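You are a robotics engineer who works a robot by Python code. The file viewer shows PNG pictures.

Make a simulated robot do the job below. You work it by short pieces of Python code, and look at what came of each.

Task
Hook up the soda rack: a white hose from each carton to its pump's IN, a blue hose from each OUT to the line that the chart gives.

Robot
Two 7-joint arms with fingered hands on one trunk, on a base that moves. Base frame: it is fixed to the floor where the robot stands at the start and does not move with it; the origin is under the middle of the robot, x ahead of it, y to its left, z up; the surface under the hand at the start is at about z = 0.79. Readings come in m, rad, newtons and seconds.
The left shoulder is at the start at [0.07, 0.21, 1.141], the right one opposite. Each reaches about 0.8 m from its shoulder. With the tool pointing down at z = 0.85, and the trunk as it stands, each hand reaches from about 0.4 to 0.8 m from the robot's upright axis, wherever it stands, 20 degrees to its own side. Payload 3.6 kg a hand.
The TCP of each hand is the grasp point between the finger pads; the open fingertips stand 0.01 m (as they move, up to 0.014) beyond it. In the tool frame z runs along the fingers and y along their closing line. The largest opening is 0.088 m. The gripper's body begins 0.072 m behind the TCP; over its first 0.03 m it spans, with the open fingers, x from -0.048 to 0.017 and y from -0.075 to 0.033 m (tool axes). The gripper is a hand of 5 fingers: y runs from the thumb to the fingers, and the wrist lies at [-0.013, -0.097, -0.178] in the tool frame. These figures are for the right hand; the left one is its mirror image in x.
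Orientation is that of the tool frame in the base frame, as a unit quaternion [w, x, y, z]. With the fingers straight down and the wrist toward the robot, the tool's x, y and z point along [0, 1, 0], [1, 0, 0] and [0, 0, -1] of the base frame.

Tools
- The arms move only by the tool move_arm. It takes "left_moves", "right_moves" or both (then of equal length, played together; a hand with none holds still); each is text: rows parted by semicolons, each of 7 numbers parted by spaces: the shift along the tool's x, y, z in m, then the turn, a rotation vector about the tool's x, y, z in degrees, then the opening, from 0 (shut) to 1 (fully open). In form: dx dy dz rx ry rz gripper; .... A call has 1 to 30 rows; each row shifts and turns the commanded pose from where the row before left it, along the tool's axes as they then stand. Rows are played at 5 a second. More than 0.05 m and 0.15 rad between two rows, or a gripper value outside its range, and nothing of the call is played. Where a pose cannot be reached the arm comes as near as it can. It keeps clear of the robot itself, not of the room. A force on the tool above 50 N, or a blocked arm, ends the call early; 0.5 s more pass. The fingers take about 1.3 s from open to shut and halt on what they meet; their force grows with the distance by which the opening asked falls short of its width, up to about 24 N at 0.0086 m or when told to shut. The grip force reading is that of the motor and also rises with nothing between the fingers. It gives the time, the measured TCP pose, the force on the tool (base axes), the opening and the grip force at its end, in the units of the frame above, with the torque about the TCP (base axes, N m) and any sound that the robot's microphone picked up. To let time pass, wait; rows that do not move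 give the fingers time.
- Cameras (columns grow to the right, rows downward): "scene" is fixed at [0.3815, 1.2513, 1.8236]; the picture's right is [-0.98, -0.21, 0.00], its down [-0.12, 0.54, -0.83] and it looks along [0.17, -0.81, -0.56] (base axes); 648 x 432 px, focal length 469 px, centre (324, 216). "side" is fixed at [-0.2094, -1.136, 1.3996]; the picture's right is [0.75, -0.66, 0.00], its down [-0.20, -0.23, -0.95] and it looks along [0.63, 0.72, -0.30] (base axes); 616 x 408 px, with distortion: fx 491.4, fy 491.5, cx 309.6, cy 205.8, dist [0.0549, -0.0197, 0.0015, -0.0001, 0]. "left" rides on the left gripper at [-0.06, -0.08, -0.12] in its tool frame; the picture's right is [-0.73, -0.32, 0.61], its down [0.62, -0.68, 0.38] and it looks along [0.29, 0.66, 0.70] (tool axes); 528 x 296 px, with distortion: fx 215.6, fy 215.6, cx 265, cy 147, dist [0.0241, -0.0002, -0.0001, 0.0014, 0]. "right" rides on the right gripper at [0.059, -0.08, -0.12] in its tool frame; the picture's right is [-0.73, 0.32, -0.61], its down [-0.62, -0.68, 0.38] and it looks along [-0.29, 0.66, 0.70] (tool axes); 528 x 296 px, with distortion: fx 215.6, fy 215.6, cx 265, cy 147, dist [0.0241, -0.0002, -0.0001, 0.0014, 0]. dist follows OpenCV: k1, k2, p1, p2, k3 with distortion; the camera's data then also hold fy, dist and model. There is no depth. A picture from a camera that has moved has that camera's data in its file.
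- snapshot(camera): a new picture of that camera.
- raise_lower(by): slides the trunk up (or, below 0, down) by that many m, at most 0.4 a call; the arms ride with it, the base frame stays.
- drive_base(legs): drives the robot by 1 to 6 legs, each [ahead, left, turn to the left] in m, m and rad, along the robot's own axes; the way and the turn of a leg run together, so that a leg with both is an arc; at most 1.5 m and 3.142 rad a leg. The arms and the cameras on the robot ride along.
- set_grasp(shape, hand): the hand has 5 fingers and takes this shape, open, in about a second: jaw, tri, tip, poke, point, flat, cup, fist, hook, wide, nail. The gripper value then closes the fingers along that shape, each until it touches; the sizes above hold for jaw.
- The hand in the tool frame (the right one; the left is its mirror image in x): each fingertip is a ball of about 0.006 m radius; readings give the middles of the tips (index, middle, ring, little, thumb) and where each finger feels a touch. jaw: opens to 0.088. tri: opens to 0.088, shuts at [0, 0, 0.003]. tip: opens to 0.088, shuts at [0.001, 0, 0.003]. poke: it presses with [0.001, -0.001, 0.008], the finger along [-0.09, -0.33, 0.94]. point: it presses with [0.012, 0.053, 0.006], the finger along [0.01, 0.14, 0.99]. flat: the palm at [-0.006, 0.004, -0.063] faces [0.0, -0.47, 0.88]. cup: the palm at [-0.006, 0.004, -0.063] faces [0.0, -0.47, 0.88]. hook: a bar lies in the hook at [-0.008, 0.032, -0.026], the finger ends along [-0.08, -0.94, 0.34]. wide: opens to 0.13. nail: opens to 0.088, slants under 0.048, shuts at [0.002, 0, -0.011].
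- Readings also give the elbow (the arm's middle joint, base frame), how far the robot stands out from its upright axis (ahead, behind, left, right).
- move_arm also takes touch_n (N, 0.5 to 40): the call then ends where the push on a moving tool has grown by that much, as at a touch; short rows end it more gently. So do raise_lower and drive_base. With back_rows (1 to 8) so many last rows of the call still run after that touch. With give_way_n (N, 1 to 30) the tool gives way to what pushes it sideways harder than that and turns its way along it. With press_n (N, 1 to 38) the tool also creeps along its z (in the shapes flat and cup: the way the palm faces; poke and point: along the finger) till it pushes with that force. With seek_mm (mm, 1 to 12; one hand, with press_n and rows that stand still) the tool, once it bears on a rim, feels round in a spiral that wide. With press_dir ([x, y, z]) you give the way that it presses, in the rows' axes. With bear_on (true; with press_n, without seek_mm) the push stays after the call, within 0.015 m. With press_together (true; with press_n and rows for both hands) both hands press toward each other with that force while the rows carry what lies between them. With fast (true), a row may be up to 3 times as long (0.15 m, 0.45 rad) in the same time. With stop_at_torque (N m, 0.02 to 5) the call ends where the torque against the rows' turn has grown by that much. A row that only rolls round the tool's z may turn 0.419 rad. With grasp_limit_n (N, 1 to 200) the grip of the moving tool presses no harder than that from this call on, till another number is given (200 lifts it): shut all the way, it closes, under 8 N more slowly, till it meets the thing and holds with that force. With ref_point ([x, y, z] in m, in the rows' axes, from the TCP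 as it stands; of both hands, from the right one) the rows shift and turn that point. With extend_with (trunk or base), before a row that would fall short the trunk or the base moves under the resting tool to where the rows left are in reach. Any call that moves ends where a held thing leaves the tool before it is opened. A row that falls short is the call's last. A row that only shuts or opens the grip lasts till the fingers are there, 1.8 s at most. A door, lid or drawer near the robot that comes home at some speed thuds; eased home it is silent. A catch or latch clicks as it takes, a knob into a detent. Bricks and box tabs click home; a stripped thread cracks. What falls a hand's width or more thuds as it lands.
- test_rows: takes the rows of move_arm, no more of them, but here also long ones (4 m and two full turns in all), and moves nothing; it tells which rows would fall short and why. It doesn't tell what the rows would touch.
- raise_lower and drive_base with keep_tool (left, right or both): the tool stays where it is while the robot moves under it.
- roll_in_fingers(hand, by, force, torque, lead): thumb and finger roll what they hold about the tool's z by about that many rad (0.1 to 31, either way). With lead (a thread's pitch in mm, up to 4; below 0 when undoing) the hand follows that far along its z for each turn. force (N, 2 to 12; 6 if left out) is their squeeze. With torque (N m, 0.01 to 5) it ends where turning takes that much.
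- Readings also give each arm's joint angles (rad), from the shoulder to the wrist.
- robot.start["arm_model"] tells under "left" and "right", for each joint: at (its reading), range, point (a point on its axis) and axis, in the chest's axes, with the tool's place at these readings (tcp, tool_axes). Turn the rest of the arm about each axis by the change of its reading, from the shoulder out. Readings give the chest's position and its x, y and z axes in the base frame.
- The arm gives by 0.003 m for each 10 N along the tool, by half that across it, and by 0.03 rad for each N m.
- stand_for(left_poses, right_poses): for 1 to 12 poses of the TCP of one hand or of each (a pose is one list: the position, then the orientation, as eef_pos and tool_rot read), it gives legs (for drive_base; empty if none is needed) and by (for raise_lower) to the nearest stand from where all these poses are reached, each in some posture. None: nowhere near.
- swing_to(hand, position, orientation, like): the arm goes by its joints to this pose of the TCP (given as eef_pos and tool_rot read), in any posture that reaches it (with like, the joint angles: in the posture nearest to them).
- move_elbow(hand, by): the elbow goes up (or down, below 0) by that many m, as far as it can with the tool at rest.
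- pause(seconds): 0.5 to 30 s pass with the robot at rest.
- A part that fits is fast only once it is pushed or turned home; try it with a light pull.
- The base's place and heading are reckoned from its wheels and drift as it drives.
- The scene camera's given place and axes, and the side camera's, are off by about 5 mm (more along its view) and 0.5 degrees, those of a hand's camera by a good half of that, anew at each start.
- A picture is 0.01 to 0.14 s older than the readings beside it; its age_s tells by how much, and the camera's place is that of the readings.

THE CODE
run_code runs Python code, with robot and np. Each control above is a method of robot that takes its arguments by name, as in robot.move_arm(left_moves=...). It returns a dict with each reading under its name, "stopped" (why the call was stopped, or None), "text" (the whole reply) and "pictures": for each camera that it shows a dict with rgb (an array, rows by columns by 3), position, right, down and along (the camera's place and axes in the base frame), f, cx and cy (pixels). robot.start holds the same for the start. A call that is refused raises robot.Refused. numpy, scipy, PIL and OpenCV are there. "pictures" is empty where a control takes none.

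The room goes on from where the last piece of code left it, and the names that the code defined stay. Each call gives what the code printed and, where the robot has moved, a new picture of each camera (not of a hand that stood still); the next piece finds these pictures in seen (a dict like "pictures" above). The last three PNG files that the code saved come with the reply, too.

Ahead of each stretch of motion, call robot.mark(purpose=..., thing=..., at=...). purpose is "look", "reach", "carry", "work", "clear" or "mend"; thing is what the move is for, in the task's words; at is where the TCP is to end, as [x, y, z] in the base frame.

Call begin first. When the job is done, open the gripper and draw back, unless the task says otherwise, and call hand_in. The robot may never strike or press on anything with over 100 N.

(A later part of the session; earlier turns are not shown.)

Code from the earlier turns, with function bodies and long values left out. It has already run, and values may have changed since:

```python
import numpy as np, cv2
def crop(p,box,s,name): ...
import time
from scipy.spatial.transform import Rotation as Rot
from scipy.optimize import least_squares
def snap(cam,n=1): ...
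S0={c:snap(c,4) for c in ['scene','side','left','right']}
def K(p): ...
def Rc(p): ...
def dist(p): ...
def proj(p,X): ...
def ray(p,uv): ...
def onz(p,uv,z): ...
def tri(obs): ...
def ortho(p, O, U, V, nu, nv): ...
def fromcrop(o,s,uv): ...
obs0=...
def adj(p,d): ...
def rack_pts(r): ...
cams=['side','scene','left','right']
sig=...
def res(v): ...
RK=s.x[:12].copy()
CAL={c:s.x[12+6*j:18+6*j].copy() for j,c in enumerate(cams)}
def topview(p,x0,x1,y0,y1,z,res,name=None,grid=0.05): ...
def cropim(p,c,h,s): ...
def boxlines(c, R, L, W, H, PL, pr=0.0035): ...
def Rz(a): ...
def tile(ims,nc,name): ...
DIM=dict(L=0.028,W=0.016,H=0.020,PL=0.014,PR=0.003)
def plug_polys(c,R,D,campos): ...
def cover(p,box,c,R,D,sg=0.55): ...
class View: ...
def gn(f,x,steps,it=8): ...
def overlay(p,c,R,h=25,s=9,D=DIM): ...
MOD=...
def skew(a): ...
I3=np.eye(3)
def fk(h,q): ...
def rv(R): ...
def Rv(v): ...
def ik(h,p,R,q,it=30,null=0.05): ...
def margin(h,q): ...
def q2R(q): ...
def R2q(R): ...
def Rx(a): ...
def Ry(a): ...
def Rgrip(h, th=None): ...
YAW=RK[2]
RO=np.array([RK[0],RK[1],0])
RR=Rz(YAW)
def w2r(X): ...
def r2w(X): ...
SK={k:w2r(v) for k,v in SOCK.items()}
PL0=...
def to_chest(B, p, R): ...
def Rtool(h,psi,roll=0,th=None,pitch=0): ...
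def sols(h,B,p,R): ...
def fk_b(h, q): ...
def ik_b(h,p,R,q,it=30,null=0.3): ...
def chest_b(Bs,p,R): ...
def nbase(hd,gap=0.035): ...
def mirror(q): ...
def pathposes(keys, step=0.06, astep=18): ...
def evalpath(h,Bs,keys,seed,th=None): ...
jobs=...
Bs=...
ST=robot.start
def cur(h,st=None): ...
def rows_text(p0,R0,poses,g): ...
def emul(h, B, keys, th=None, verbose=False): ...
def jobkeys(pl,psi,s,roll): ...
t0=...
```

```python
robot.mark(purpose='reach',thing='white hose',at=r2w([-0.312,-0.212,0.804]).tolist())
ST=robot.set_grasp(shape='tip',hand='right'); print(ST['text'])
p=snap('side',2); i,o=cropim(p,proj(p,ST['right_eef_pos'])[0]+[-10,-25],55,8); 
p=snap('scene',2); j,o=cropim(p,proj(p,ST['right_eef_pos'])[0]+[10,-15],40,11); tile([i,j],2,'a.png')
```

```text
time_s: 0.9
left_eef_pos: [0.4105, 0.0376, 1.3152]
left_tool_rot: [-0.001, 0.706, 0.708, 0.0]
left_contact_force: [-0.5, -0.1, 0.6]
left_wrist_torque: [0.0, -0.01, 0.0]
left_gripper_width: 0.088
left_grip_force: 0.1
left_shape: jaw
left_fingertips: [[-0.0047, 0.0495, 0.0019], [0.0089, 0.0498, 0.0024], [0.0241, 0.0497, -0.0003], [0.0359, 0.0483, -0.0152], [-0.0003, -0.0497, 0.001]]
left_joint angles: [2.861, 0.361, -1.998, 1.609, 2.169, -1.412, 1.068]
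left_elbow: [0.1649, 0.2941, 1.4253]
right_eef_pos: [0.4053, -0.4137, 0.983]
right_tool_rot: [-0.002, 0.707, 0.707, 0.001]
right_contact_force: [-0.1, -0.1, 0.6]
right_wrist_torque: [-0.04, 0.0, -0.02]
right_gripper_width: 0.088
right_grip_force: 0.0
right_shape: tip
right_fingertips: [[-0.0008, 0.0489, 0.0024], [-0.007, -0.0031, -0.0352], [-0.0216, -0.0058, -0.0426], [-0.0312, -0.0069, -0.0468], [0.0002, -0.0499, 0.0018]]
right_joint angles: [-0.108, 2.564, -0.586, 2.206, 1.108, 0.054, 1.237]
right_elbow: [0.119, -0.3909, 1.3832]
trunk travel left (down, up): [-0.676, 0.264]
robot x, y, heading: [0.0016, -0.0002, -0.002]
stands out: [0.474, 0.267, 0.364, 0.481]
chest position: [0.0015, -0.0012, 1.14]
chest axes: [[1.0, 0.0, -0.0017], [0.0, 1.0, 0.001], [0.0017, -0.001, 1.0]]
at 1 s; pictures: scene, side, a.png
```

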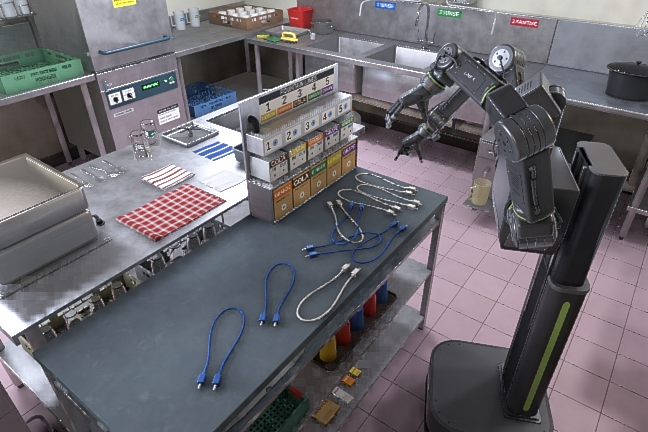

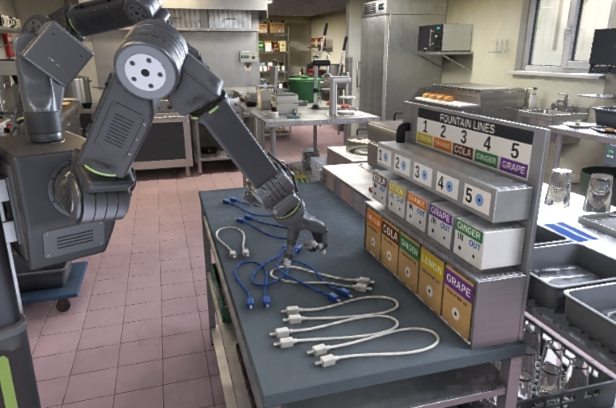

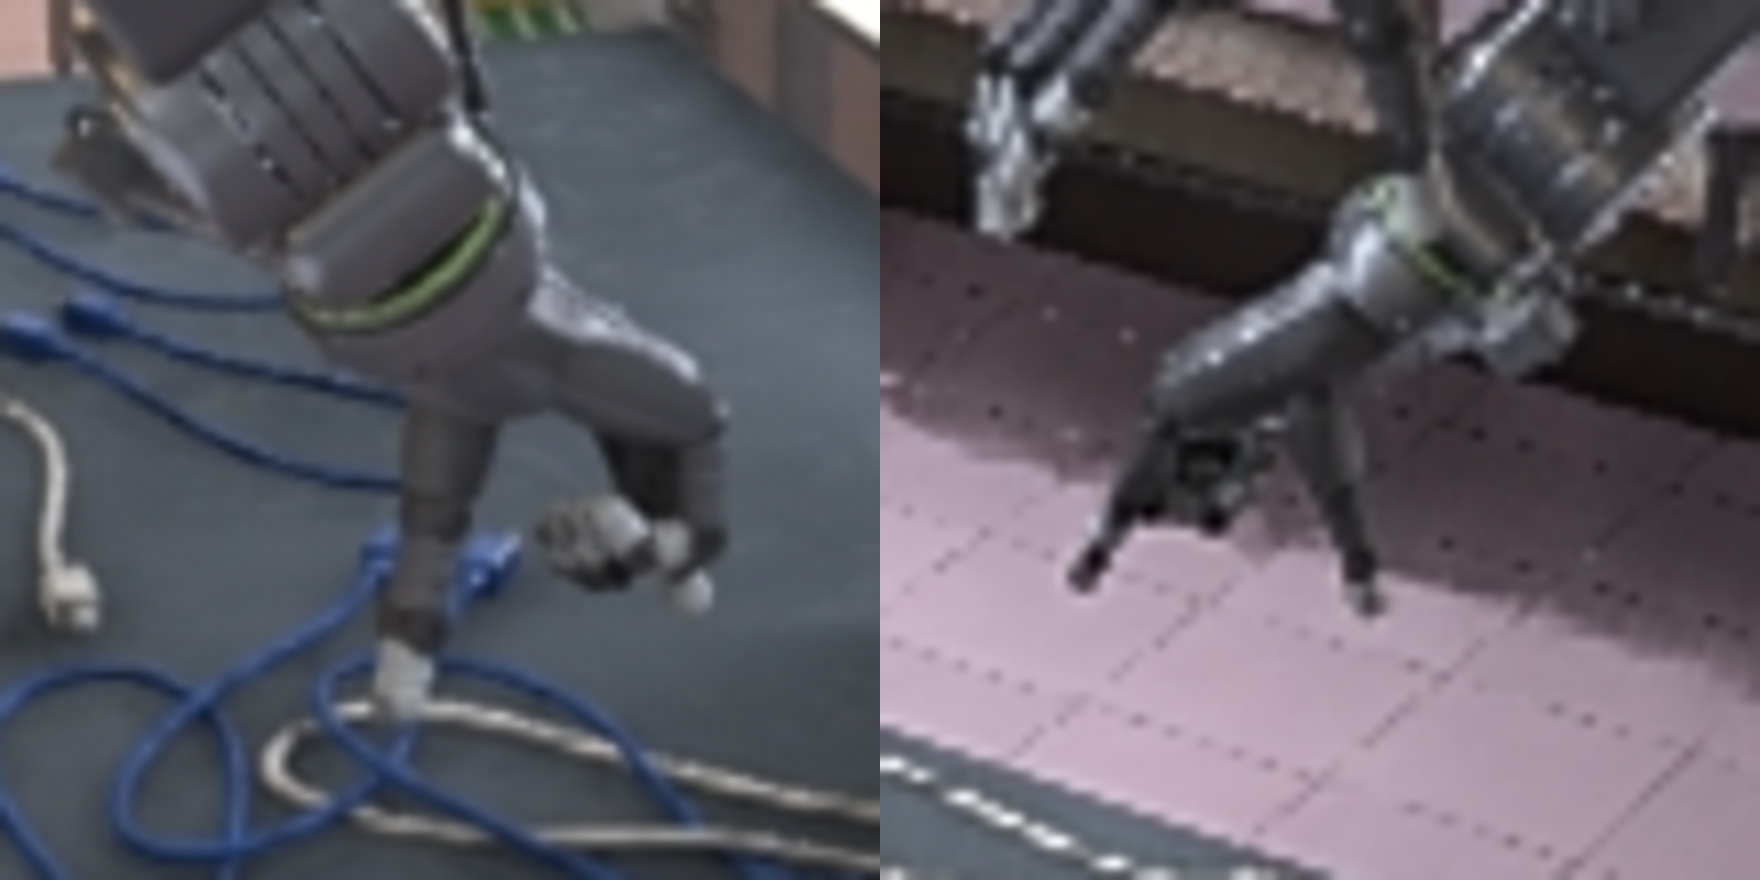

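```python
TH=np.radians(34)
def okr(r): return 'every row is in reach' in r['text']
t0=time.time()
for hd in(36,50,65):
  for t in(-0.2,-0.12,-0.04,0.04):
    for cz in(1.14,1.22):
      B=(nbase(np.radians(hd)),t,np.radians(hd),cz); s=''
      for roll in(20,40):
        for j in (0,2,3): s+='Y' if okr(emul('right',B,jobkeys(*jobs[j],roll))) else '.'
        s+=' '
      print(hd,t,cz,s)
print(time.time()-t0)
```

```text
36 -0.2 1.14 ... ... 
36 -0.2 1.22 ... ... 
36 -0.12 1.14 ... Y.. 
36 -0.12 1.22 Y.. ... 
36 -0.04 1.14 Y.. Y.. 
36 -0.04 1.22 Y.. Y.. 
36 0.04 1.14 YY. ..Y 
36 0.04 1.22 Y.. YY. 
50 -0.2 1.14 ... ... 
50 -0.2 1.22 ... ... 
50 -0.12 1.14 ... Y.. 
50 -0.12 1.22 ... Y.. 
50 -0.04 1.14 Y.. Y.. 
50 -0.04 1.22 ... Y.Y 
50 0.04 1.14 Y.. ... 
50 0.04 1.22 YY. YY. 
65 -0.2 1.14 ... Y.. 
65 -0.2 1.22 ... Y.. 
65 -0.12 1.14 Y.. Y.. 
65 -0.12 1.22 Y.. Y.. 
65 -0.04 1.14 Y.. Y.Y 
65 -0.04 1.22 Y.. YYY 
65 0.04 1.14 Y.. ..Y 
65 0.04 1.22 ... ..Y 
102.77655959129333
at 1 s; pictures: scene, side
```

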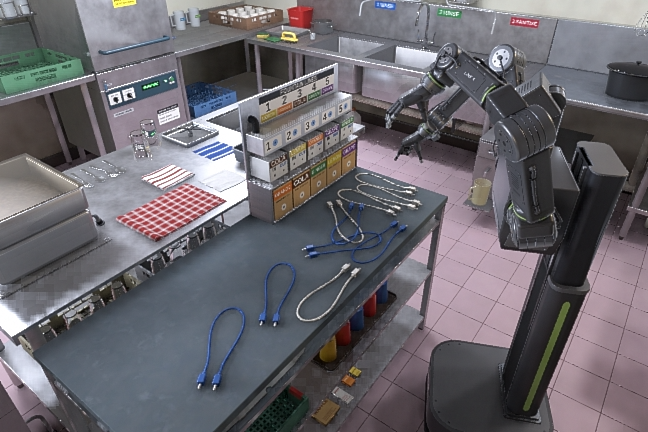

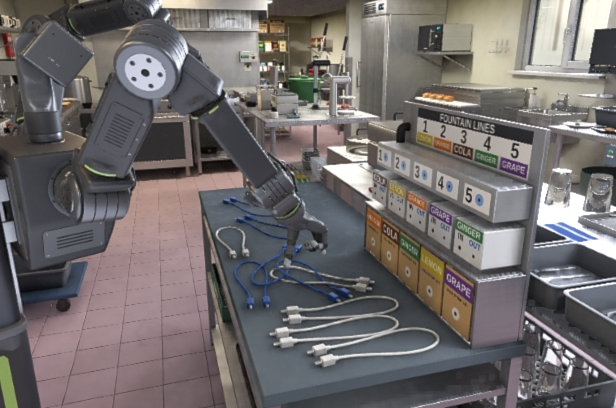

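```python
Bs=np.array([(nbase(np.radians(hd)),t,np.radians(hd),cz) for hd in(50,60,70,80,90) for t in np.arange(-0.35,0.11,0.05) for cz in(1.12,1.17,1.22,1.27)])
def evalfwd(h,Bs,keys,seed): return evalpath(h,Bs,keys,seed)
for name,seed,rev in[('A',[1.1,2,-2,1.7,-2.3,0.5,0.6],True),('B',[-0.1,2.0,-0.8,1.8,0.8,0.6,1.1],False)]:
  for roll in (25,40,55):
    tot=[];Q=[]
    for pl,psi,s in jobs:
        keys=jobkeys(pl,psi,s,roll)[1:]
        ms,qs=evalpath('right',Bs,keys[::-1] if rev else keys,seed); tot.append(ms.min(0));Q.append((ms,qs))
    tot=np.array(tot); o=np.argsort(-tot.min(0))[:4]
    for i in o: print(name,roll,Bs[i].round(2),tot[:,i].round(2))
    ms,qs=Q[0]
    print(np.c_[qs[:,o[0]].round(1),ms[:,o[0]].round(2)][[0,4,8,-1]])
```

```text
A 25 [-0.77 -0.05  1.05  1.17] [0.1  0.08 0.09 0.07 0.14]
A 25 [-0.77 -0.1   1.05  1.17] [0.12 0.04 0.11 0.03 0.21]
A 25 [-0.77 -0.    1.05  1.17] [0.07 0.11 0.01 0.07 0.1 ]
A 25 [-0.77 -0.    0.87  1.17] [0.08 0.16 0.   0.09 0.19]
[[ 0.7   1.9  -1.6   1.6  -2.1   0.7   0.    0.69]
 [ 1.    2.3  -2.    1.9  -2.6   0.3  -0.5   0.22]
 [ 0.6   2.1  -2.    1.7  -2.4  -0.7  -1.6   0.41]
 [-0.5   1.8  -1.2   1.5  -2.7  -1.2  -2.3   0.15]]
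A 40 [-0.76 -0.2   1.22  1.17] [0.18 0.19 0.19 0.23 0.19]
A 40 [-0.75 -0.3   1.4   1.17] [0.21 0.11 0.18 0.2  0.19]
A 40 [-0.75 -0.25  1.4   1.17] [0.13 0.13 0.09 0.16 0.07]
A 40 [-0.73 -0.35  1.57  1.17] [0.07 0.07 0.07 0.16 0.08]
[[ 0.7   1.9  -1.6   1.7  -2.1   0.5   0.3   0.63]
 [ 0.8   2.2  -1.8   2.1  -2.6   0.3  -0.2   0.29]
 [ 0.7   2.2  -1.9   2.   -2.4  -0.4  -1.4   0.35]
 [-0.3   1.9  -1.2   1.8  -2.6  -0.9  -2.2   0.25]]
A 55 [-0.75 -0.25  1.4   1.22] [0.23 0.22 0.27 0.16 0.18]
A 55 [-0.75 -0.3   1.4   1.22] [0.2  0.17 0.25 0.15 0.22]
A 55 [-0.73 -0.35  1.57  1.22] [0.24 0.16 0.24 0.13 0.16]
A 55 [-0.75 -0.15  1.4   1.22] [0.13 0.23 0.12 0.22 0.21]
[[ 1.3   2.   -2.3   1.6  -2.3   0.2   0.6   0.29]
 [ 1.1   2.2  -2.2   1.9  -2.5   0.1  -0.2   0.35]
 [ 0.9   2.2  -2.2   1.9  -2.4  -0.3  -1.4   0.37]
 [ 0.1   1.7  -1.8   1.7  -2.5  -0.9  -2.3   0.36]]
B 25 [-0.75 -0.1   1.4   1.17] [ 0.   -0.06 -0.41 -0.36  0.03]
B 25 [-0.73 -0.2   1.57  1.17] [ 0.05 -0.25 -0.46 -0.56  0.  ]
B 25 [-0.76 -0.05  1.22  1.17] [ 0.1   0.   -0.58 -0.64  0.04]
B 25 [-0.73 -0.25  1.57  1.17] [ 0.   -0.36 -0.7  -0.59 -0.19]
[[-0.1   1.7  -2.    1.6   0.8   1.3   0.5   0.09]
 [ 0.2   1.9  -2.4   1.7   1.    1.4   0.8   0.  ]
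 [ 0.3   2.1  -2.4   1.9   1.7   1.    1.4   0.14]
 [-0.4   2.   -1.6   1.7   2.6   0.2   2.4   0.28]]
B 40 [-0.75 -0.15  1.4   1.22] [ 0.16  0.02  0.07 -0.15  0.15]
B 40 [-0.73 -0.25  1.57  1.17] [ 0.25  0.1  -0.23  0.03 -0.18]
B 40 [-0.76 -0.1   1.22  1.22] [ 0.26  0.04  0.07 -0.29  0.18]
B 40 [-0.73 -0.2   1.57  1.22] [-0.05  0.01 -0.3  -0.21  0.12]
[[-0.1   1.6  -1.8   1.5   0.8   1.2   0.6   0.24]
 [-0.    1.8  -2.1   1.7   1.1   1.3   0.8   0.16]
 [ 0.    1.9  -2.1   1.8   1.8   1.    1.5   0.41]
 [ 0.1   1.9  -1.8   1.6   2.4   0.2   2.5   0.47]]
B 55 [-0.73 -0.3   1.57  1.22] [ 0.24  0.02  0.15 -0.06  0.13]
B 55 [-0.75 -0.25  1.4   1.22] [ 0.39  0.05  0.13 -0.07  0.18]
B 55 [-0.73 -0.25  1.57  1.22] [-0.05  0.12  0.14  0.   -0.12]
B 55 [-0.73 -0.35  1.57  1.22] [ 0.17  0.    0.12 -0.34  0.16]
[[-0.    1.7  -1.7   1.7   0.9   1.    0.6   0.42]
 [ 0.    1.9  -1.9   1.9   1.3   1.    0.9   0.43]
 [ 0.    2.   -1.9   2.    1.8   0.8   1.7   0.54]
 [ 0.4   1.9  -2.    1.6   2.3   0.3   2.8   0.24]]
at 1 s; pictures: none, as the robot has not moved
```

```python
# G: rack frame in the wheel-reckoned frame (x,y,yaw,dz)
G=np.array([RO[0],RO[1],YAW,0.0])
def o2r(X,g=None): g=G if g is None else g; return (np.array(X,float)-[g[0],g[1],g[3]])@Rz(g[2])
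def r2o(X,g=None): g=G if g is None else g; return np.array(X,float)@Rz(g[2]).T+[g[0],g[1],g[3]]
def pose_r(h,st=None):
    p,R=cur(h,st); return o2r(p),Rz(G[2]).T@R
def stand():
    x,y,a=ST['robot x, y, heading']; p=o2r([x,y,0]); return np.array([p[0],p[1],a-G[2],ST['chest position'][2]])
def cam_r(p,cam,g=None):
    # picture with its calibrated pose in the rack frame
    q=adj(p,CAL[cam])
    g=(G if g is None else g) if cam in('left','right') else np.array([RO[0],RO[1],YAW,0.0])
    q['position']=o2r(q['position'],g)
    for k in('right','down','along'): q[k]=q[k]@Rz(g[2])
    return q
def leg_to(n,t,hd,frm=None):
    b=stand() if frm is None else frm; d=Rz(-b[2])@np.array([n-b[0],t-b[1],0]); f=hd-b[2]
    if abs(f)>1e-4:
        V=np.array([[np.sin(f),-(1-np.cos(f))],[1-np.cos(f),np.sin(f)]])/f; d=np.linalg.solve(V,d[:2])
    return [float(d[0]),float(d[1]),float(f)]
def show(h=None):
    for k in(['left','right'] if h is None else [h]):
        p,R=pose_r(k); print(k,'p',p,'F',(np.array(ST[k+'_contact_force'])@Rz(G[2])).round(1),'w',ST[k+'_gripper_width'],'gf',ST[k+'_grip_force'],'q',ST[k+'_joint angles'])
    print('stopped',ST['stopped'],'| stand',stand().round(3),'t',ST['time_s'])
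    known=('time_s','left_','right_','trunk travel','robot x','stands out','chest ')
    ex=[l for l in ST['text'].split('\n') if not l.startswith(known)]
    if ex: print('  EXTRA:',ex)
hd=np.radians(68); B=(nbase(hd,0.025),-0.13,hd,1.19); print(B)
print([okr(emul('right',B,jobkeys(*j,40))) for j in jobs])
leg=leg_to(*B[:3]); print(leg)
robot.mark(purpose='reach',thing='white hose',at=r2o([-0.312,-0.212,0.804]).tolist())
ST=robot.drive_base(legs=[leg]); show()
ST=robot.raise_lower(by=0.05); show()
```

```text
(np.float64(-0.7516879970381836), -0.13, np.float64(1.1868238913561442), 1.19)
[True, True, False, False, True]
[-0.05891170253406955, -0.21565145190716034, 0.7639623154894977]
left p [-0.6291  0.2603  1.3169] F [-1.4  0.   0.9] w 0.088 gf 0.1 q [2.861, 0.363, -1.998, 1.609, 2.169, -1.412, 1.066]
right p [-0.2111  0.0847  0.9839] F [-0.5 -0.2  0.3] w 0.088 gf 0.0 q [-0.108, 2.564, -0.586, 2.208, 1.108, 0.052, 1.237]
stopped None | stand [-0.748 -0.132  1.179  1.14 ] t 3.4
left p [-0.6272  0.2592  1.3658] F [ 0.1 -0.3 -0.2] w 0.088 gf 0.1 q [2.862, 0.361, -1.997, 1.609, 2.169, -1.414, 1.068]
right p [-0.2111  0.0847  1.0324] F [-0.1 -0.3 -0.8] w 0.088 gf 0.1 q [-0.106, 2.564, -0.586, 2.206, 1.086, 0.054, 1.26]
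stopped None | stand [-0.748 -0.132  1.179  1.19 ] t 4.8
at 5 s; pictures: scene, right, left, side
```

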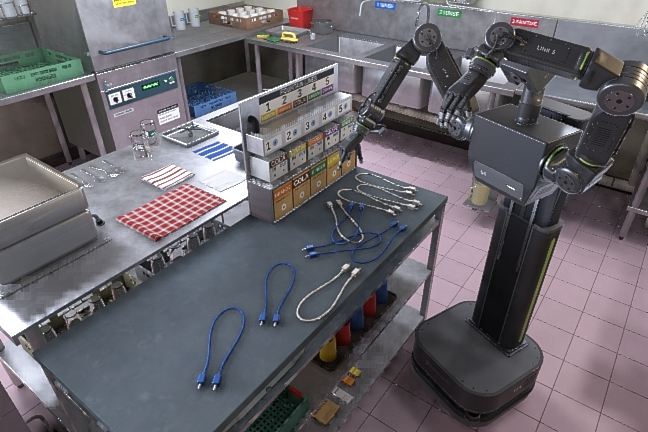

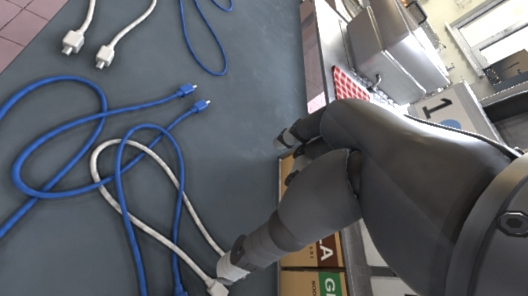

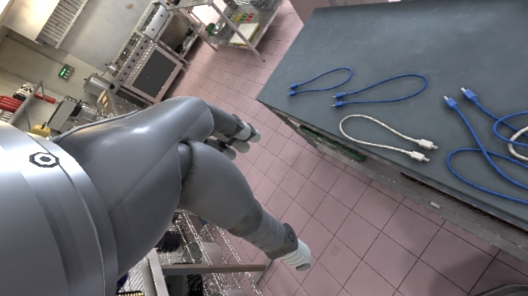

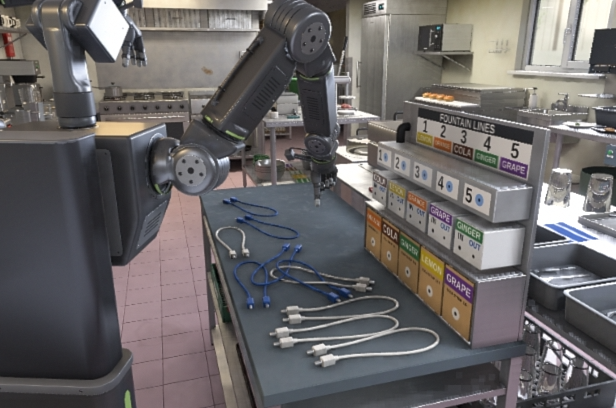

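```python
S1={c:snap(c,4) for c in ['scene','side','left','right']}
def tv(p,n0,n1,t0,t1,res,name=None,z=0.803,grid=0.05): return topview(p,n0,n1,t0,t1,z,res,name,grid)
a=tv(cam_r(S1['right'],'right'),-0.47,0.0,-0.05,0.45,0.0005,'a.png')
G0=G.copy()
def fitplug(pics,c,psi,it=2,z=None,D=DIM):
    x=np.r_[c[0],c[1],np.radians(psi)]; z=ZP if z is None else z
    for rep in range(it):
        vs=[View(p,np.r_[x[:2],z],Rz(x[2])) for p in pics]
        x,e=gn(lambda x:np.concatenate([v.res(np.r_[x[:2],z],Rz(x[2])) for v in vs]),x,[6e-4,6e-4,.03])
    return np.r_[x[:2],z],np.degrees(x[2]),e
ZP=0.804
PLG={k:(w2r([v[0],v[1],0.804]),(v[2]-np.degrees(YAW)+180)%360-180) for k,v in PL0.items()}
for k in['W5a','W5b','B2a','B2b']:
    print(k)
    for nm,p in[('left0',cam_r(S0['left'],'left')),('scene',cam_r(S1['scene'],'scene')),('right1',cam_r(S1['right'],'right')),('left1',cam_r(S1['left'],'left'))]:
        c,psi,e=fitplug([p],*PLG[k],it=3); print('  ',nm,c,round(psi,1),round(e,1))
```

```text
W5a
   left0 [-0.3723  0.3419  0.804 ] -89.7 8.4
   scene [-0.3718  0.3444  0.804 ] -92.1 13.4
   right1 [-0.3756  0.3453  0.804 ] -105.9 22.3
   left1 [-0.3634  0.3383  0.804 ] -90.0 7.8
W5b
   left0 [-0.4122  0.3407  0.804 ] -89.6 12.6
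   scene [-0.4116  0.3438  0.804 ] -89.9 11.5
   right1 [-0.4152  0.3446  0.804 ] -106.3 23.1
   left1 [-0.4033  0.338   0.804 ] -90.1 10.3
B2a
   left0 [-0.242   0.3499  0.804 ] 55.5 6.8
   scene [-0.2415  0.3524  0.804 ] 54.4 13.1
   right1 [-0.2421  0.3494  0.804 ] 56.8 12.9
   left1 [-0.2522  0.3418  0.804 ] 69.6 12.7
B2b
   left0 [-0.2085  0.3287  0.804 ] 55.4 8.4
   scene [-0.2093  0.3293  0.804 ] 49.0 21.6
   right1 [-0.2064  0.331   0.804 ] 40.2 17.5
   left1 [-0.2182  0.323   0.804 ] 61.3 15.6
at 5 s; pictures: a.png
```

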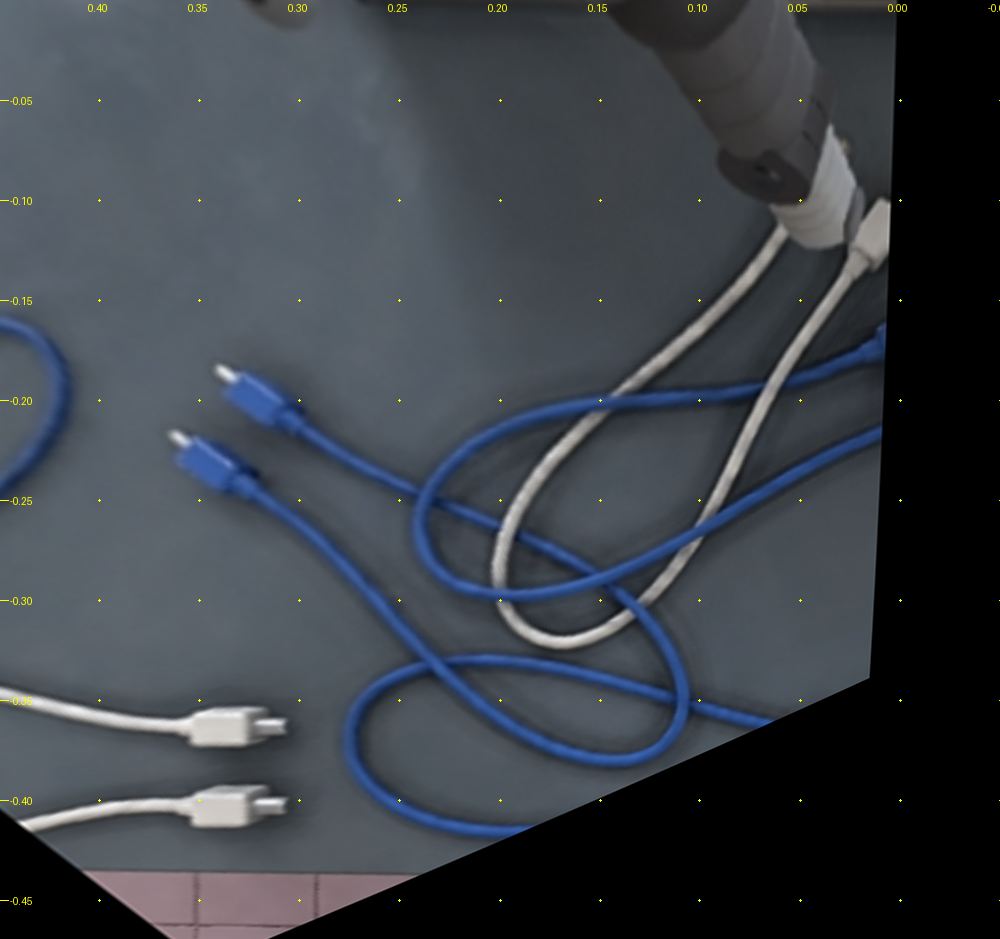

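```python
def plugness(rgb,col):
    a=rgb.astype(np.float32)
    if col=='W': return np.clip((a.min(-1)-95)/50,0,1)*np.clip((45-(a.max(-1)-a.min(-1)))/15,0,1)
    return np.clip(((a[...,2]-a[...,0])/(a[...,2]+a[...,0]+10)-0.17)/0.12,0,1)
def coarse(p,c,psi,col,rad=0.016,dpsi=(0,),z=None):
    z=ZP if z is None else z; c=np.r_[c[0],c[1],z]; best=None
    uv=proj(p,c)[0]; sc=p['f']/np.linalg.norm(c-p['position']); m=int(rad*sc*1.3)+1; h=int(0.036*sc*1.4)+3
    P_=np.pad(plugness(p['rgb'],col),200); x,y=int(round(uv[0])),int(round(uv[1]))
    for dp in dpsi:
        cv=cover(p,(x-h,y-h,x+h,y+h),c,Rz(np.radians(psi+dp)),DIM)
        body=cv[...,2:].sum(-1); al=cv.sum(-1); k=max(3,int(0.004*sc)*2+1)
        ring=np.clip(cv2.dilate(body,np.ones((k,k)))-al,0,1); T=(body+0.5*cv[...,1]+(0.5 if col=='W' else -0.5)*cv[...,0]-0.7*ring).astype(np.float32)
        r=cv2.matchTemplate(P_[200+y-h-m:200+y+h+m,200+x-h-m:200+x+h+m],T,cv2.TM_CCORR)/body.sum()
        j,i=np.unravel_index(r.argmax(),r.shape)
        if best is None or r.max()>best[0]: best=(r.max(),onz(p,[uv+[i-m,j-m]],z)[0],psi+dp)
    return best
def find(p,c,psi,col,rad=0.016,dpsi=(0,),z=None):
    s,c1,ps=coarse(p,c,psi,col,rad,dpsi,z); c2,ps2,e=fitplug([p],c1,ps,z=z); return c2,ps2,e,s
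pairs=[]
for k in['W5a','W5b','B2a','B2b']:
    ref=np.mean([find(cam_r(S0['left'],'left'),*PLG[k],k[0],0.008)[0],find(cam_r(S1['scene'],'scene'),*PLG[k],k[0],0.008)[0]],0); PLG[k]=(ref,PLG[k][1])
    for cam in('right','left'):
        c,psi,e,s=find(cam_r(S1[cam],cam),ref,PLG[k][1],k[0]); print(k,cam,c-ref,round(psi,1),round(e,1),round(s,2)); pairs.append((ref,c))
dG=np.mean([b-a for a,b in pairs],0); G[:2]+=(Rz(G[2])@dG)[:2]; print(dG,G)
ims=[]
for k in['W1a','W1b','W2a','W2b','W3a','W3b']:
    p=cam_r(S1['side'],'side'); c,psi,e,s=find(p,*PLG[k],'W',0.006); print(k,'side',c,round(psi,1))
    if k!='W3b':
        p=cam_r(S0['right'],'right',G0); c,psi,e,s=find(p,*PLG[k],'W',0.006); print(k,'right0',c,round(psi,1)); PLG[k]=(c,psi)
```

```text
W5a right [ 0.0096 -0.0091  0.    ] -89.2 16.3 0.91
W5a left [ 0.0085 -0.0049  0.    ] -90.2 7.9 0.92
W5b right [ 0.0099 -0.008   0.    ] -89.0 16.7 0.89
W5b left [ 0.0087 -0.0043  0.    ] -89.9 10.2 0.91
B2a right [ 0.0084 -0.0117  0.    ] 54.5 8.9 0.98
B2a left [ 0.0085 -0.0074  0.    ] 55.5 8.3 0.94
B2b right [-0.0162  0.0041  0.    ] 54.4 8.9 0.98
B2b left [-0.0162  0.0083  0.    ] 55.2 8.3 0.9
[ 0.0026 -0.0041  0.    ] [ 0.7654 -0.4132 -0.4249  0.    ]
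W1a side [-0.3258 -0.0403  0.804 ] 171.5
W1a right0 [-0.3237 -0.04    0.804 ] 172.4
W1b side [-0.3304 -0.0798  0.804 ] 172.7
W1b right0 [-0.329  -0.0793  0.804 ] 172.6
W2a side [-0.3722 -0.1264  0.804 ] -180.4
W2a right0 [-0.3705 -0.1255  0.804 ] -179.7
W2b side [-0.3723 -0.1669  0.804 ] -178.9
W2b right0 [-0.3704 -0.1652  0.804 ] -179.7
W3a side [-0.3136 -0.2133  0.804 ] -172.7
W3a right0 [-0.3116 -0.2115  0.804 ] -173.3
W3b side [-0.3085 -0.2533  0.804 ] -173.0
at 5 s; pictures: none, as the robot has not moved
```

```python
G=G0.copy(); dG=np.mean([b-a for a,b in pairs[:6]],0); G[:2]+=(Rz(G[2])@dG)[:2]; print(dG)
PLG['B2b']=(np.array([-0.2085,0.3287,0.804]),55.0)
from scipy.spatial.transform import Slerp
from scipy.ndimage import gaussian_filter1d
PIN=np.array([0,0,0.005])   # pinch point in the tool frame
CMD={}   # last commanded poses in the wheel frame
OPEN={'left':1.0,'right':1.0}
def tcp_for(pinch,R): return np.array(pinch,float)-R@PIN
def smooth_path(p0,R0,keys,vs=0.045,ws=0.135,blend=0.6,minrows=1):
    # keys: list of (p,R); returns rows of a rounded path that eases in and out
    ps=[p0]+[np.array(k[0],float) for k in keys];Rs=[R0]+[k[1] for k in keys]
    seg=[max(np.linalg.norm(ps[i+1]-ps[i])/vs,np.linalg.norm(rv(Rs[i].T@Rs[i+1]))/ws,0.05) for i in range(len(keys))]
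    s=np.r_[0,np.cumsum(seg)];M=max(50,int(s[-1]*20));u=np.linspace(0,s[-1],M)
    Pp=np.stack([np.interp(u,s,[p[i] for p in ps]) for i in range(3)],1)
    Q=Slerp(s,Rot.from_matrix(np.array(Rs)))(u).as_quat()
    for i in range(1,M):
        if Q[i]@Q[i-1]<0:Q[i]*=-1
    X=np.c_[Pp,Q];sg=blend*M/s[-1];pad=min(int(4*sg)+1,M-1)
    Xp=np.r_[2*X[0]-X[pad:0:-1],X,2*X[-1]-X[-2:-pad-2:-1]];X=gaussian_filter1d(Xp,min(sg,pad/4),axis=0)[pad:-pad];X[-1]=np.r_[Pp[-1],Q[-1]]
    n=max(minrows,int(np.ceil(s[-1]+(1.0 if s[-1]>2 else 0))))
    w=np.ones(n)
    if n>=3: w[0]=0.5;w[-1]=0.5
    tt=np.cumsum(w)/w.sum()*(M-1)
    Y=np.stack([np.interp(tt,np.arange(M),X[:,i]) for i in range(7)],1)
    return [(y[:3],Rot.from_quat(y[3:]).as_matrix()) for y in Y]
def start_pose(h):
    # the pose that the rows start from, in the rack frame
    if h in CMD:
        p,R=CMD[h]; return o2r(p),Rz(G[2]).T@R
    return pose_r(h)
def plan(h,keys,g=None,**kw):
    p0,R0=start_pose(h); poses=smooth_path(p0,R0,keys,**kw); g=OPEN[h] if g is None else g
    n=len(poses); gs=[OPEN[h]+(g-OPEN[h])*min(1,(k+1)/max(1,0.6*n)) for k in range(n)]
    return p0,R0,poses,gs
def test(h,keys,**kw):
    p0,R0=start_pose(h); poses=smooth_path(p0,R0,keys,**kw); k=int(np.ceil(len(poses)/29)); poses=poses[::-1][::k][::-1]
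    r=robot.test_rows(**{h+'_moves':rows_text(p0,R0,poses,OPEN[h])}); return r['text'].split('\n')[0]
def go(h,keys,g=None,pk={},**kw):
    global ST
    p0,R0,poses,gs=plan(h,keys,g,**pk)
    for a in range(0,len(poses),30):
        ch=poses[a:a+30]
        ST=robot.move_arm(**{h+'_moves':rows_text(p0,R0,ch,gs[a:a+30])},**kw)
        p0,R0=ch[-1]; OPEN[h]=gs[a:a+30][-1]; CMD[h]=(r2o(p0),Rz(G[2])@R0)
        if ST['stopped'] or 'short' in ST['text']: CMD.pop(h); break
    p,R=pose_r(h); print(f'go {len(poses)} rows; off mm',((p-poses[-1][0])*1000).round(1),'deg',np.degrees(rv(R@poses[-1][1].T)).round(2)); show(h)
def mark(purpose,thing,p): robot.mark(purpose=purpose,thing=thing,at=[float(v) for v in r2o(p)])
def grip_pose(h,c,psi,up=0,back=0.002):
    R=Rtool(h,psi); return tcp_for(np.array(c)+Rz(np.radians(psi))@[-back,0,0]+[0,0,up],R),R
def sock_pose(h,s,d,roll,up=0):
    R=Rtool(h,0,roll); return tcp_for(SK[s]+[-0.0155-d,0,up],R),R
c,psi=PLG['W3a']
for roll in(25,40,50):
  print(roll,test('right',[grip_pose('right',c,psi,0.09),grip_pose('right',c,psi,0.0),grip_pose('right',c,psi,0.07),(np.array([-0.2,-0.13,0.92]),Rtool('right',90,roll/2)),sock_pose('right','C5',0.05,roll,0.01),sock_pose('right','C5',0.0,roll)]))
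mark('reach','white hose',grip_pose('right',c,psi)[0])
go('right',[grip_pose('right',c,psi,0.10),grip_pose('right',c,psi,0.04)],g=0.32)
print(ST['right_fingertips'])
```

```text
[ 0.0089 -0.0076  0.    ]
25 every row is in reach
40 every row is in reach
50 every row is in reach
go 10 rows; off mm [-0.3 -0.6  0.3] deg [-0.24 -0.06 -0.1 ]
right p [-0.3071 -0.2116  0.8484] F [0. 0. 0.] w 0.0273 gf 0.0 q [-0.063, 1.93, -1.566, 1.742, 0.414, 1.038, 0.874]
stopped None | stand [-0.757 -0.124  1.179  1.19 ] t 8.1
  EXTRA: ["right joints allow a turn about the tool's z of: [4.363, -0.698]"]
[[-0.0003, 0.02, 0.0033], [-0.0069, -0.0029, -0.0395], [-0.0203, -0.0062, -0.0458], [-0.0308, -0.007, -0.0519], [0.0003, -0.0211, 0.0031]]
at 8 s; pictures: scene, right, side
```

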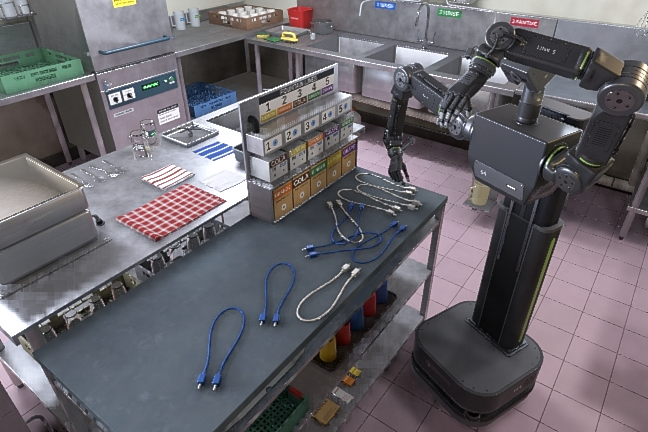

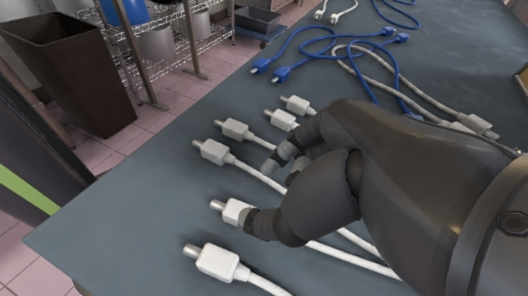

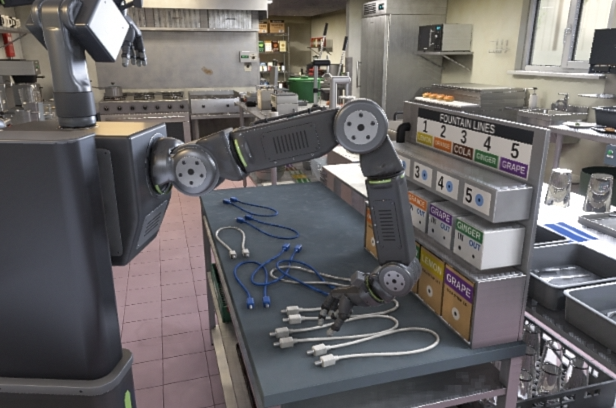

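```python
PIN=np.array([0,0,0.0032])
pr=snap('right',4); S2={'right':pr}
PLG['W3b']=(np.array([-0.3067,-0.2517,0.804]),-173.0)
p=cam_r(pr,'right'); ims=[]
for k in['W3b','W2b','W2a','W1a','B3a','B3b']:
    if k[0]=='B':
        c,psi,e,s=find(cam_r(S1['side'],'side'),*PLG[k],'B',0.006); PLG[k]=(c+[0.0018,0.0012,0],psi)
    c,psi,e,s=find(p,*PLG[k],k[0],0.01); print(k,c-PLG[k][0],round(psi,1),round(e,1),round(s,2)); ims.append(overlay(p,c,Rz(np.radians(psi)),40,5))
    if k in('W3b','W2b'):
        v=View(p,c,Rz(np.radians(psi))); mk=lambda x:dict(DIM,L=x[3],W=x[4],H=x[5],PL=x[6])
        x,e=gn(lambda x:v.res(np.r_[x[:2],ZP],Rz(x[2]),mk(x)),np.r_[c[:2],np.radians(psi),.027,.016,.014,.014],[4e-4,4e-4,.02,5e-4,5e-4,5e-4,5e-4],12); print('   dims',x,e)
ims.append(overlay(p,PLG['W3a'][0],Rz(np.radians(PLG['W3a'][1])),40,5))
tile(ims,4,'a.png'); print(p['position'])
```

```text
W3b [-0.0077 -0.0023  0.    ] -174.3 17.1 1.1
   dims [-0.3148 -0.254  -3.0416  0.0257  0.0156  0.0148  0.0145] 15.819431106250633
W2b [-0.0055 -0.0026  0.    ] -181.4 11.3 0.89
   dims [-0.3761 -0.1677 -3.1641  0.0263  0.0158  0.0132  0.0141] 9.907453880425923
W2a [-0.0046 -0.003   0.    ] -180.8 11.9 0.72
W1a [-0.0039 -0.0042  0.    ] 171.3 12.0 0.85
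B3a [-0.0028 -0.0045  0.    ] -98.7 13.1 0.83
B3b [-0.0023 -0.0044  0.    ] -100.8 12.6 0.85
[-0.2805 -0.2846  0.9793]
at 8 s; pictures: a.png
```

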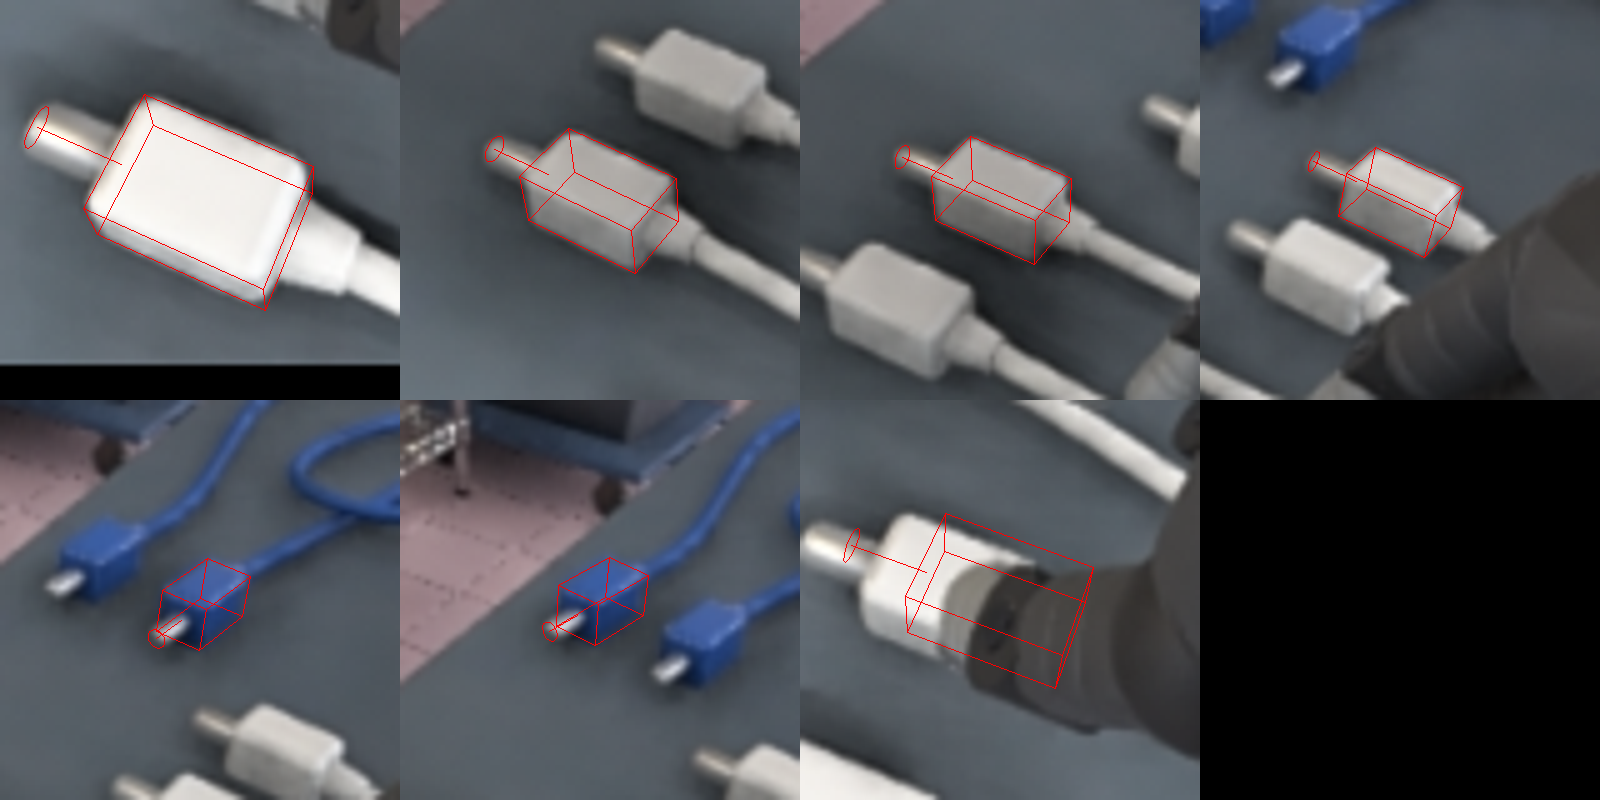

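```python
OBS=[]   # (camera, stand index, picture without pixels, name, uv, sigma)
def light(p): return {k:v for k,v in p.items() if k!='rgb'}
for c in cams:
    for k,uv in obs0[c].items(): OBS.append((c,0,light(S0[c]),k,np.array(uv),0.3))
def addplugs(praw,cam,si,names,g=None,rad=0.01,sg=0.5):
    p=cam_r(praw,cam,g)
    for k in names:
        c,psi,e,s=find(p,*PLG[k],k[0],rad); OBS.append((cam,si,light(praw),k,proj(p,c)[0],sg))
        if np.linalg.norm(c-PLG[k][0])>0.009 or s<0.6: print('?',cam,k,c-PLG[k][0],s)
addplugs(S0['right'],'right',0,['W1a','W1b','W2a','W2b','W3a','B3a','B1a','B1b','W4a','W4b'],G0,0.006)
addplugs(S0['left'],'left',0,['W5a','W5b','B2a','B2b','B1a','B1b','W4a','W4b'],G0,0.006)
addplugs(S1['side'],'side',0,['W1a','W1b','W2a','W2b','W3a','W3b','B3a','B3b','W5a','W5b','B1a','B1b','W4a','W4b'],None,0.005)
addplugs(S1['scene'],'scene',0,['W5a','W5b','B2a','B3a','B3b','B4a','B4b','B5a','B5b'],None,0.006)
addplugs(S1['right'],'right',1,['W5a','W5b','B2a','B2b'])
addplugs(S1['left'],'left',1,['W5a','W5b','B2a','B2b'])
addplugs(pr,'right',1,['W3b','W2b','W2a','W1a','B3a','B3b'])
GS=[G0.copy(),G.copy()]
def bundle(verbose=True):
    global RK,RO,YAW,RR,SK,G,ZP,G0
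    pn=sorted({o[3] for o in OBS if o[3] not in SK}); ns=len(GS)
    groups={}
    for o in OBS: groups.setdefault((o[0],o[1],tuple(o[2]['position']),tuple(o[2]['along'])),[]).append(o)
    gl=[(g[0][0],g[0][1],g[0][2],[o[3] for o in g],np.array([o[4] for o in g]),np.array([o[5] for o in g])) for g in groups.values()]
    def unpack(v):
        rk=v[:12];cal={c:v[12+6*j:18+6*j] for j,c in enumerate(cams)};zp=v[36];gs=[np.r_[rk[:3],0]]+[v[37+4*i:41+4*i] for i in range(ns-1)]
        pl=v[37+4*(ns-1):].reshape(-1,2); D=rack_pts(np.r_[0,0,0,rk[3:]]); D.update({k:np.r_[pl[i],zp] for i,k in enumerate(pn)}); return rk,cal,zp,gs,D
    def f(v,each=False):
        rk,cal,zp,gs,D=unpack(v);out=[]
        for cam,si,p,ks,uv,sg in gl:
            out.append(((proj(adj(p,cal[cam]),r2o([D[k] for k in ks],gs[si]))-uv)/sg[:,None]).ravel())
        if each: return out
        out+=[cal[c]/np.array(sig[c]) for c in cams]+[np.array([g[3]/0.0005 for g in gs[1:]])]+[(gs[i][:3]-GS[i][:3])/0.05 for i in range(1,ns)]
        return np.concatenate(out)
    v0=np.r_[RK,np.concatenate([CAL[c] for c in cams]),ZP,np.concatenate(GS[1:]),np.concatenate([PLG[k][0][:2] for k in pn])]
    s=least_squares(f,v0,x_scale=0.01,loss='soft_l1',f_scale=1.5,max_nfev=25); rk,cal,zp,gs,D=unpack(s.x)
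    RK=rk.copy();RO=np.r_[rk[:2],0];YAW=rk[2];RR=Rz(YAW);CAL.update(cal);ZP=zp;GS[:]=[g.copy() for g in gs];G=GS[-1].copy();G0=GS[0].copy()
    SK={k:D[k] for k in SK}
    for k in pn: PLG[k]=(D[k],PLG[k][1])
    if verbose:
        sd=np.sqrt(np.diag(np.linalg.pinv(s.jac.T@s.jac)))
        print('rack',rk,'ZP',round(zp,4),'+-',sd[36].round(4),'G',G,sd[33+4*(ns-1):37+4*(ns-1)])
        for j,c in enumerate(cams[2:]): print(c,cal[c],sd[24+6*j:30+6*j])
        print('rms',[round(float(np.sqrt(np.mean(r**2))),1) for r in f(s.x,True)][-12:])
bundle(); print(PLG['W3a'],pose_r('right')[0])
```

```text
? right W4a [-0.0028 -0.0002  0.    ] 0.57644606
? right W4b [-0.0021 -0.0001  0.    ] 0.598986
? side W5a [0.0013 0.0265 0.    ] 0.61031586
? side W5b [-0.0004  0.0013  0.    ] 0.53529966
? side W4a [-0.0147 -0.0163  0.    ] 0.25065422
? side W4b [-0.001 -0.001  0.   ] 0.3421441
rack [ 0.7668 -0.4095 -0.4244  0.1122  0.839   0.9851  1.1011  0.0128  0.0279  0.0251  0.     -0.0048] ZP 0.7993 +- 0.0024 G [ 0.7641 -0.4221 -0.4408 -0.0006] [0.0024 0.0022 0.0042 0.0006]
left [ 0.0004  0.0004 -0.005   0.0041 -0.0066  0.0011] [0.0023 0.0024 0.0027 0.0037 0.0034 0.0025]
right [ 0.0006 -0.0018  0.006   0.0031  0.0005 -0.0039] [0.0019 0.0023 0.0021 0.0028 0.0029 0.0021]
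rms [0.4, 0.4, 0.6, 0.4, 1.8, 0.6, 0.6, 0.1]
(array([-0.3127, -0.2122,  0.7993]), np.float64(-173.28642419028367)) [-0.2999 -0.2112  0.849 ]
at 8 s; pictures: none, as the robot has not moved
```

```python
OBS=[o for o in OBS if not(o[0]=='side' and o[3] in('W5a','W5b','W4a','W4b'))]; bundle()
def line(h,p1,R1,step,g=None,n=None,**kw):
    global ST
    p0,R0=start_pose(h); n=n or max(1,int(np.ceil(np.linalg.norm(p1-p0)/step))); g=OPEN[h] if g is None else g
    w=rv(R0.T@R1); poses=[(p0+(p1-p0)*k/n,R0@Rv(w*k/n)) for k in range(1,n+1)]
    ST=robot.move_arm(**{h+'_moves':rows_text(p0,R0,poses,g)},**kw); OPEN[h]=g; CMD[h]=(r2o(p1),Rz(G[2])@R1)
    if ST['stopped'] or 'short' in ST['text']: CMD.pop(h)
    show(h)
def tips_r(h):
    p,R=pose_r(h); return p+np.array(ST[h+'_fingertips'])@R.T
c,psi=PLG['W3a']; psi=-173.2
go('right',[grip_pose('right',c,psi,0.025),grip_pose('right',c,psi,0.007)],pk=dict(vs=0.02))
line('right',*grip_pose('right',c,psi,-0.006),0.0012,touch_n=2.5)
print(ST['text'][ST['text'].find('right_eef'):]); print(tips_r('right'))
```

```text
rack [ 0.7671 -0.4095 -0.424   0.1123  0.838   0.9842  1.1004  0.013   0.0283  0.0251 -0.     -0.0049] ZP 0.7984 +- 0.0024 G [ 0.764  -0.422  -0.4409 -0.0005] [0.0024 0.0022 0.0043 0.0006]
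left [ 0.0004  0.0006 -0.0046  0.0042 -0.0066  0.0012] [0.0023 0.0025 0.0027 0.0038 0.0034 0.0026]
right [ 0.0002 -0.0018  0.0063  0.0037  0.0009 -0.0044] [0.0019 0.0023 0.0021 0.0029 0.003  0.0021]
rms [0.4, 0.4, 0.5, 0.3, 0.3, 0.6, 0.6, 0.1]
go 4 rows; off mm [0.  0.  1.6] deg [-0.2   0.1   0.22]
right p [-0.3095 -0.2117  0.8097] F [ 0.3  0.6 -0.6] w 0.0273 gf 0.1 q [-0.059, 1.812, -1.574, 1.681, 0.436, 0.99, 0.845]
stopped None | stand [-0.751 -0.131  1.195  1.19 ] t 9.3
  EXTRA: ["right joints allow a turn about the tool's z of: [1.047, -0.873]"]
right p [-0.3099 -0.2136  0.8005] F [ 1.2 -0.2 -0.7] w 0.0278 gf 0.0 q [-0.059, 1.784, -1.574, 1.658, 0.438, 0.984, 0.841]
stopped stopped in row 10 (right hand): the force on the tool changed by as much as was asked; the commanded pose now lies on the row's line, as far along as the tool got | stand [-0.751 -0.131  1.195  1.19 ] t 11.8
  EXTRA: ["right joints allow a turn about the tool's z of: [1.047, -0.873]", "stopped in row 10 (right hand): the force on the tool changed by as much as was asked; the commanded pose now lies on the row's line, as far along as the tool got"]
right_eef_pos: [0.3926, -0.483, 0.8]
right_tool_rot: [-0.29, 0.151, 0.944, 0.044]
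right_contact_force: [1.0, -0.7, -0.7]
right_wrist_torque: [-0.01, -0.01, 0.02]
right_gripper_width: 0.0278
right_grip_force: 0.0
right_shape: tip
right_fingertips: [[-0.0003, 0.02, 0.0033], [-0.0069, -0.0029, -0.0395], [-0.0203, -0.0062, -0.0458], [-0.0308, -0.007, -0.0519], [0.0003, -0.0211, 0.0031]]
right_joint angles: [-0.059, 1.784, -1.574, 1.658, 0.438, 0.984, 0.841]
right_elbow: [0.4337, -0.5478, 1.2259]
right joints allow a turn about the tool's z of: [1.047, -0.873]
trunk travel left (down, up): [-0.726, 0.214]
robot x, y, heading: [0.0288, -0.2202, 0.754]
stands out: [0.474, 0.267, 0.364, 0.645]
chest position: [0.0294, -0.2215, 1.19]
chest axes: [[0.7279, 0.6856, -0.0011], [-0.6856, 0.728, 0.0016], [0.0019, -0.0005, 1.0]]
stopped in row 10 (right hand): the force on the tool changed by as much as was asked; the commanded pose now lies on the row's line, as far along as the tool got
[[-0.314  -0.194   0.7975]
 [-0.2819 -0.2129  0.8294]
 [-0.2669 -0.2144  0.8271]
 [-0.2548 -0.2137  0.8262]
 [-0.3092 -0.2348  0.7982]]
at 12 s; pictures: scene, right, side
```

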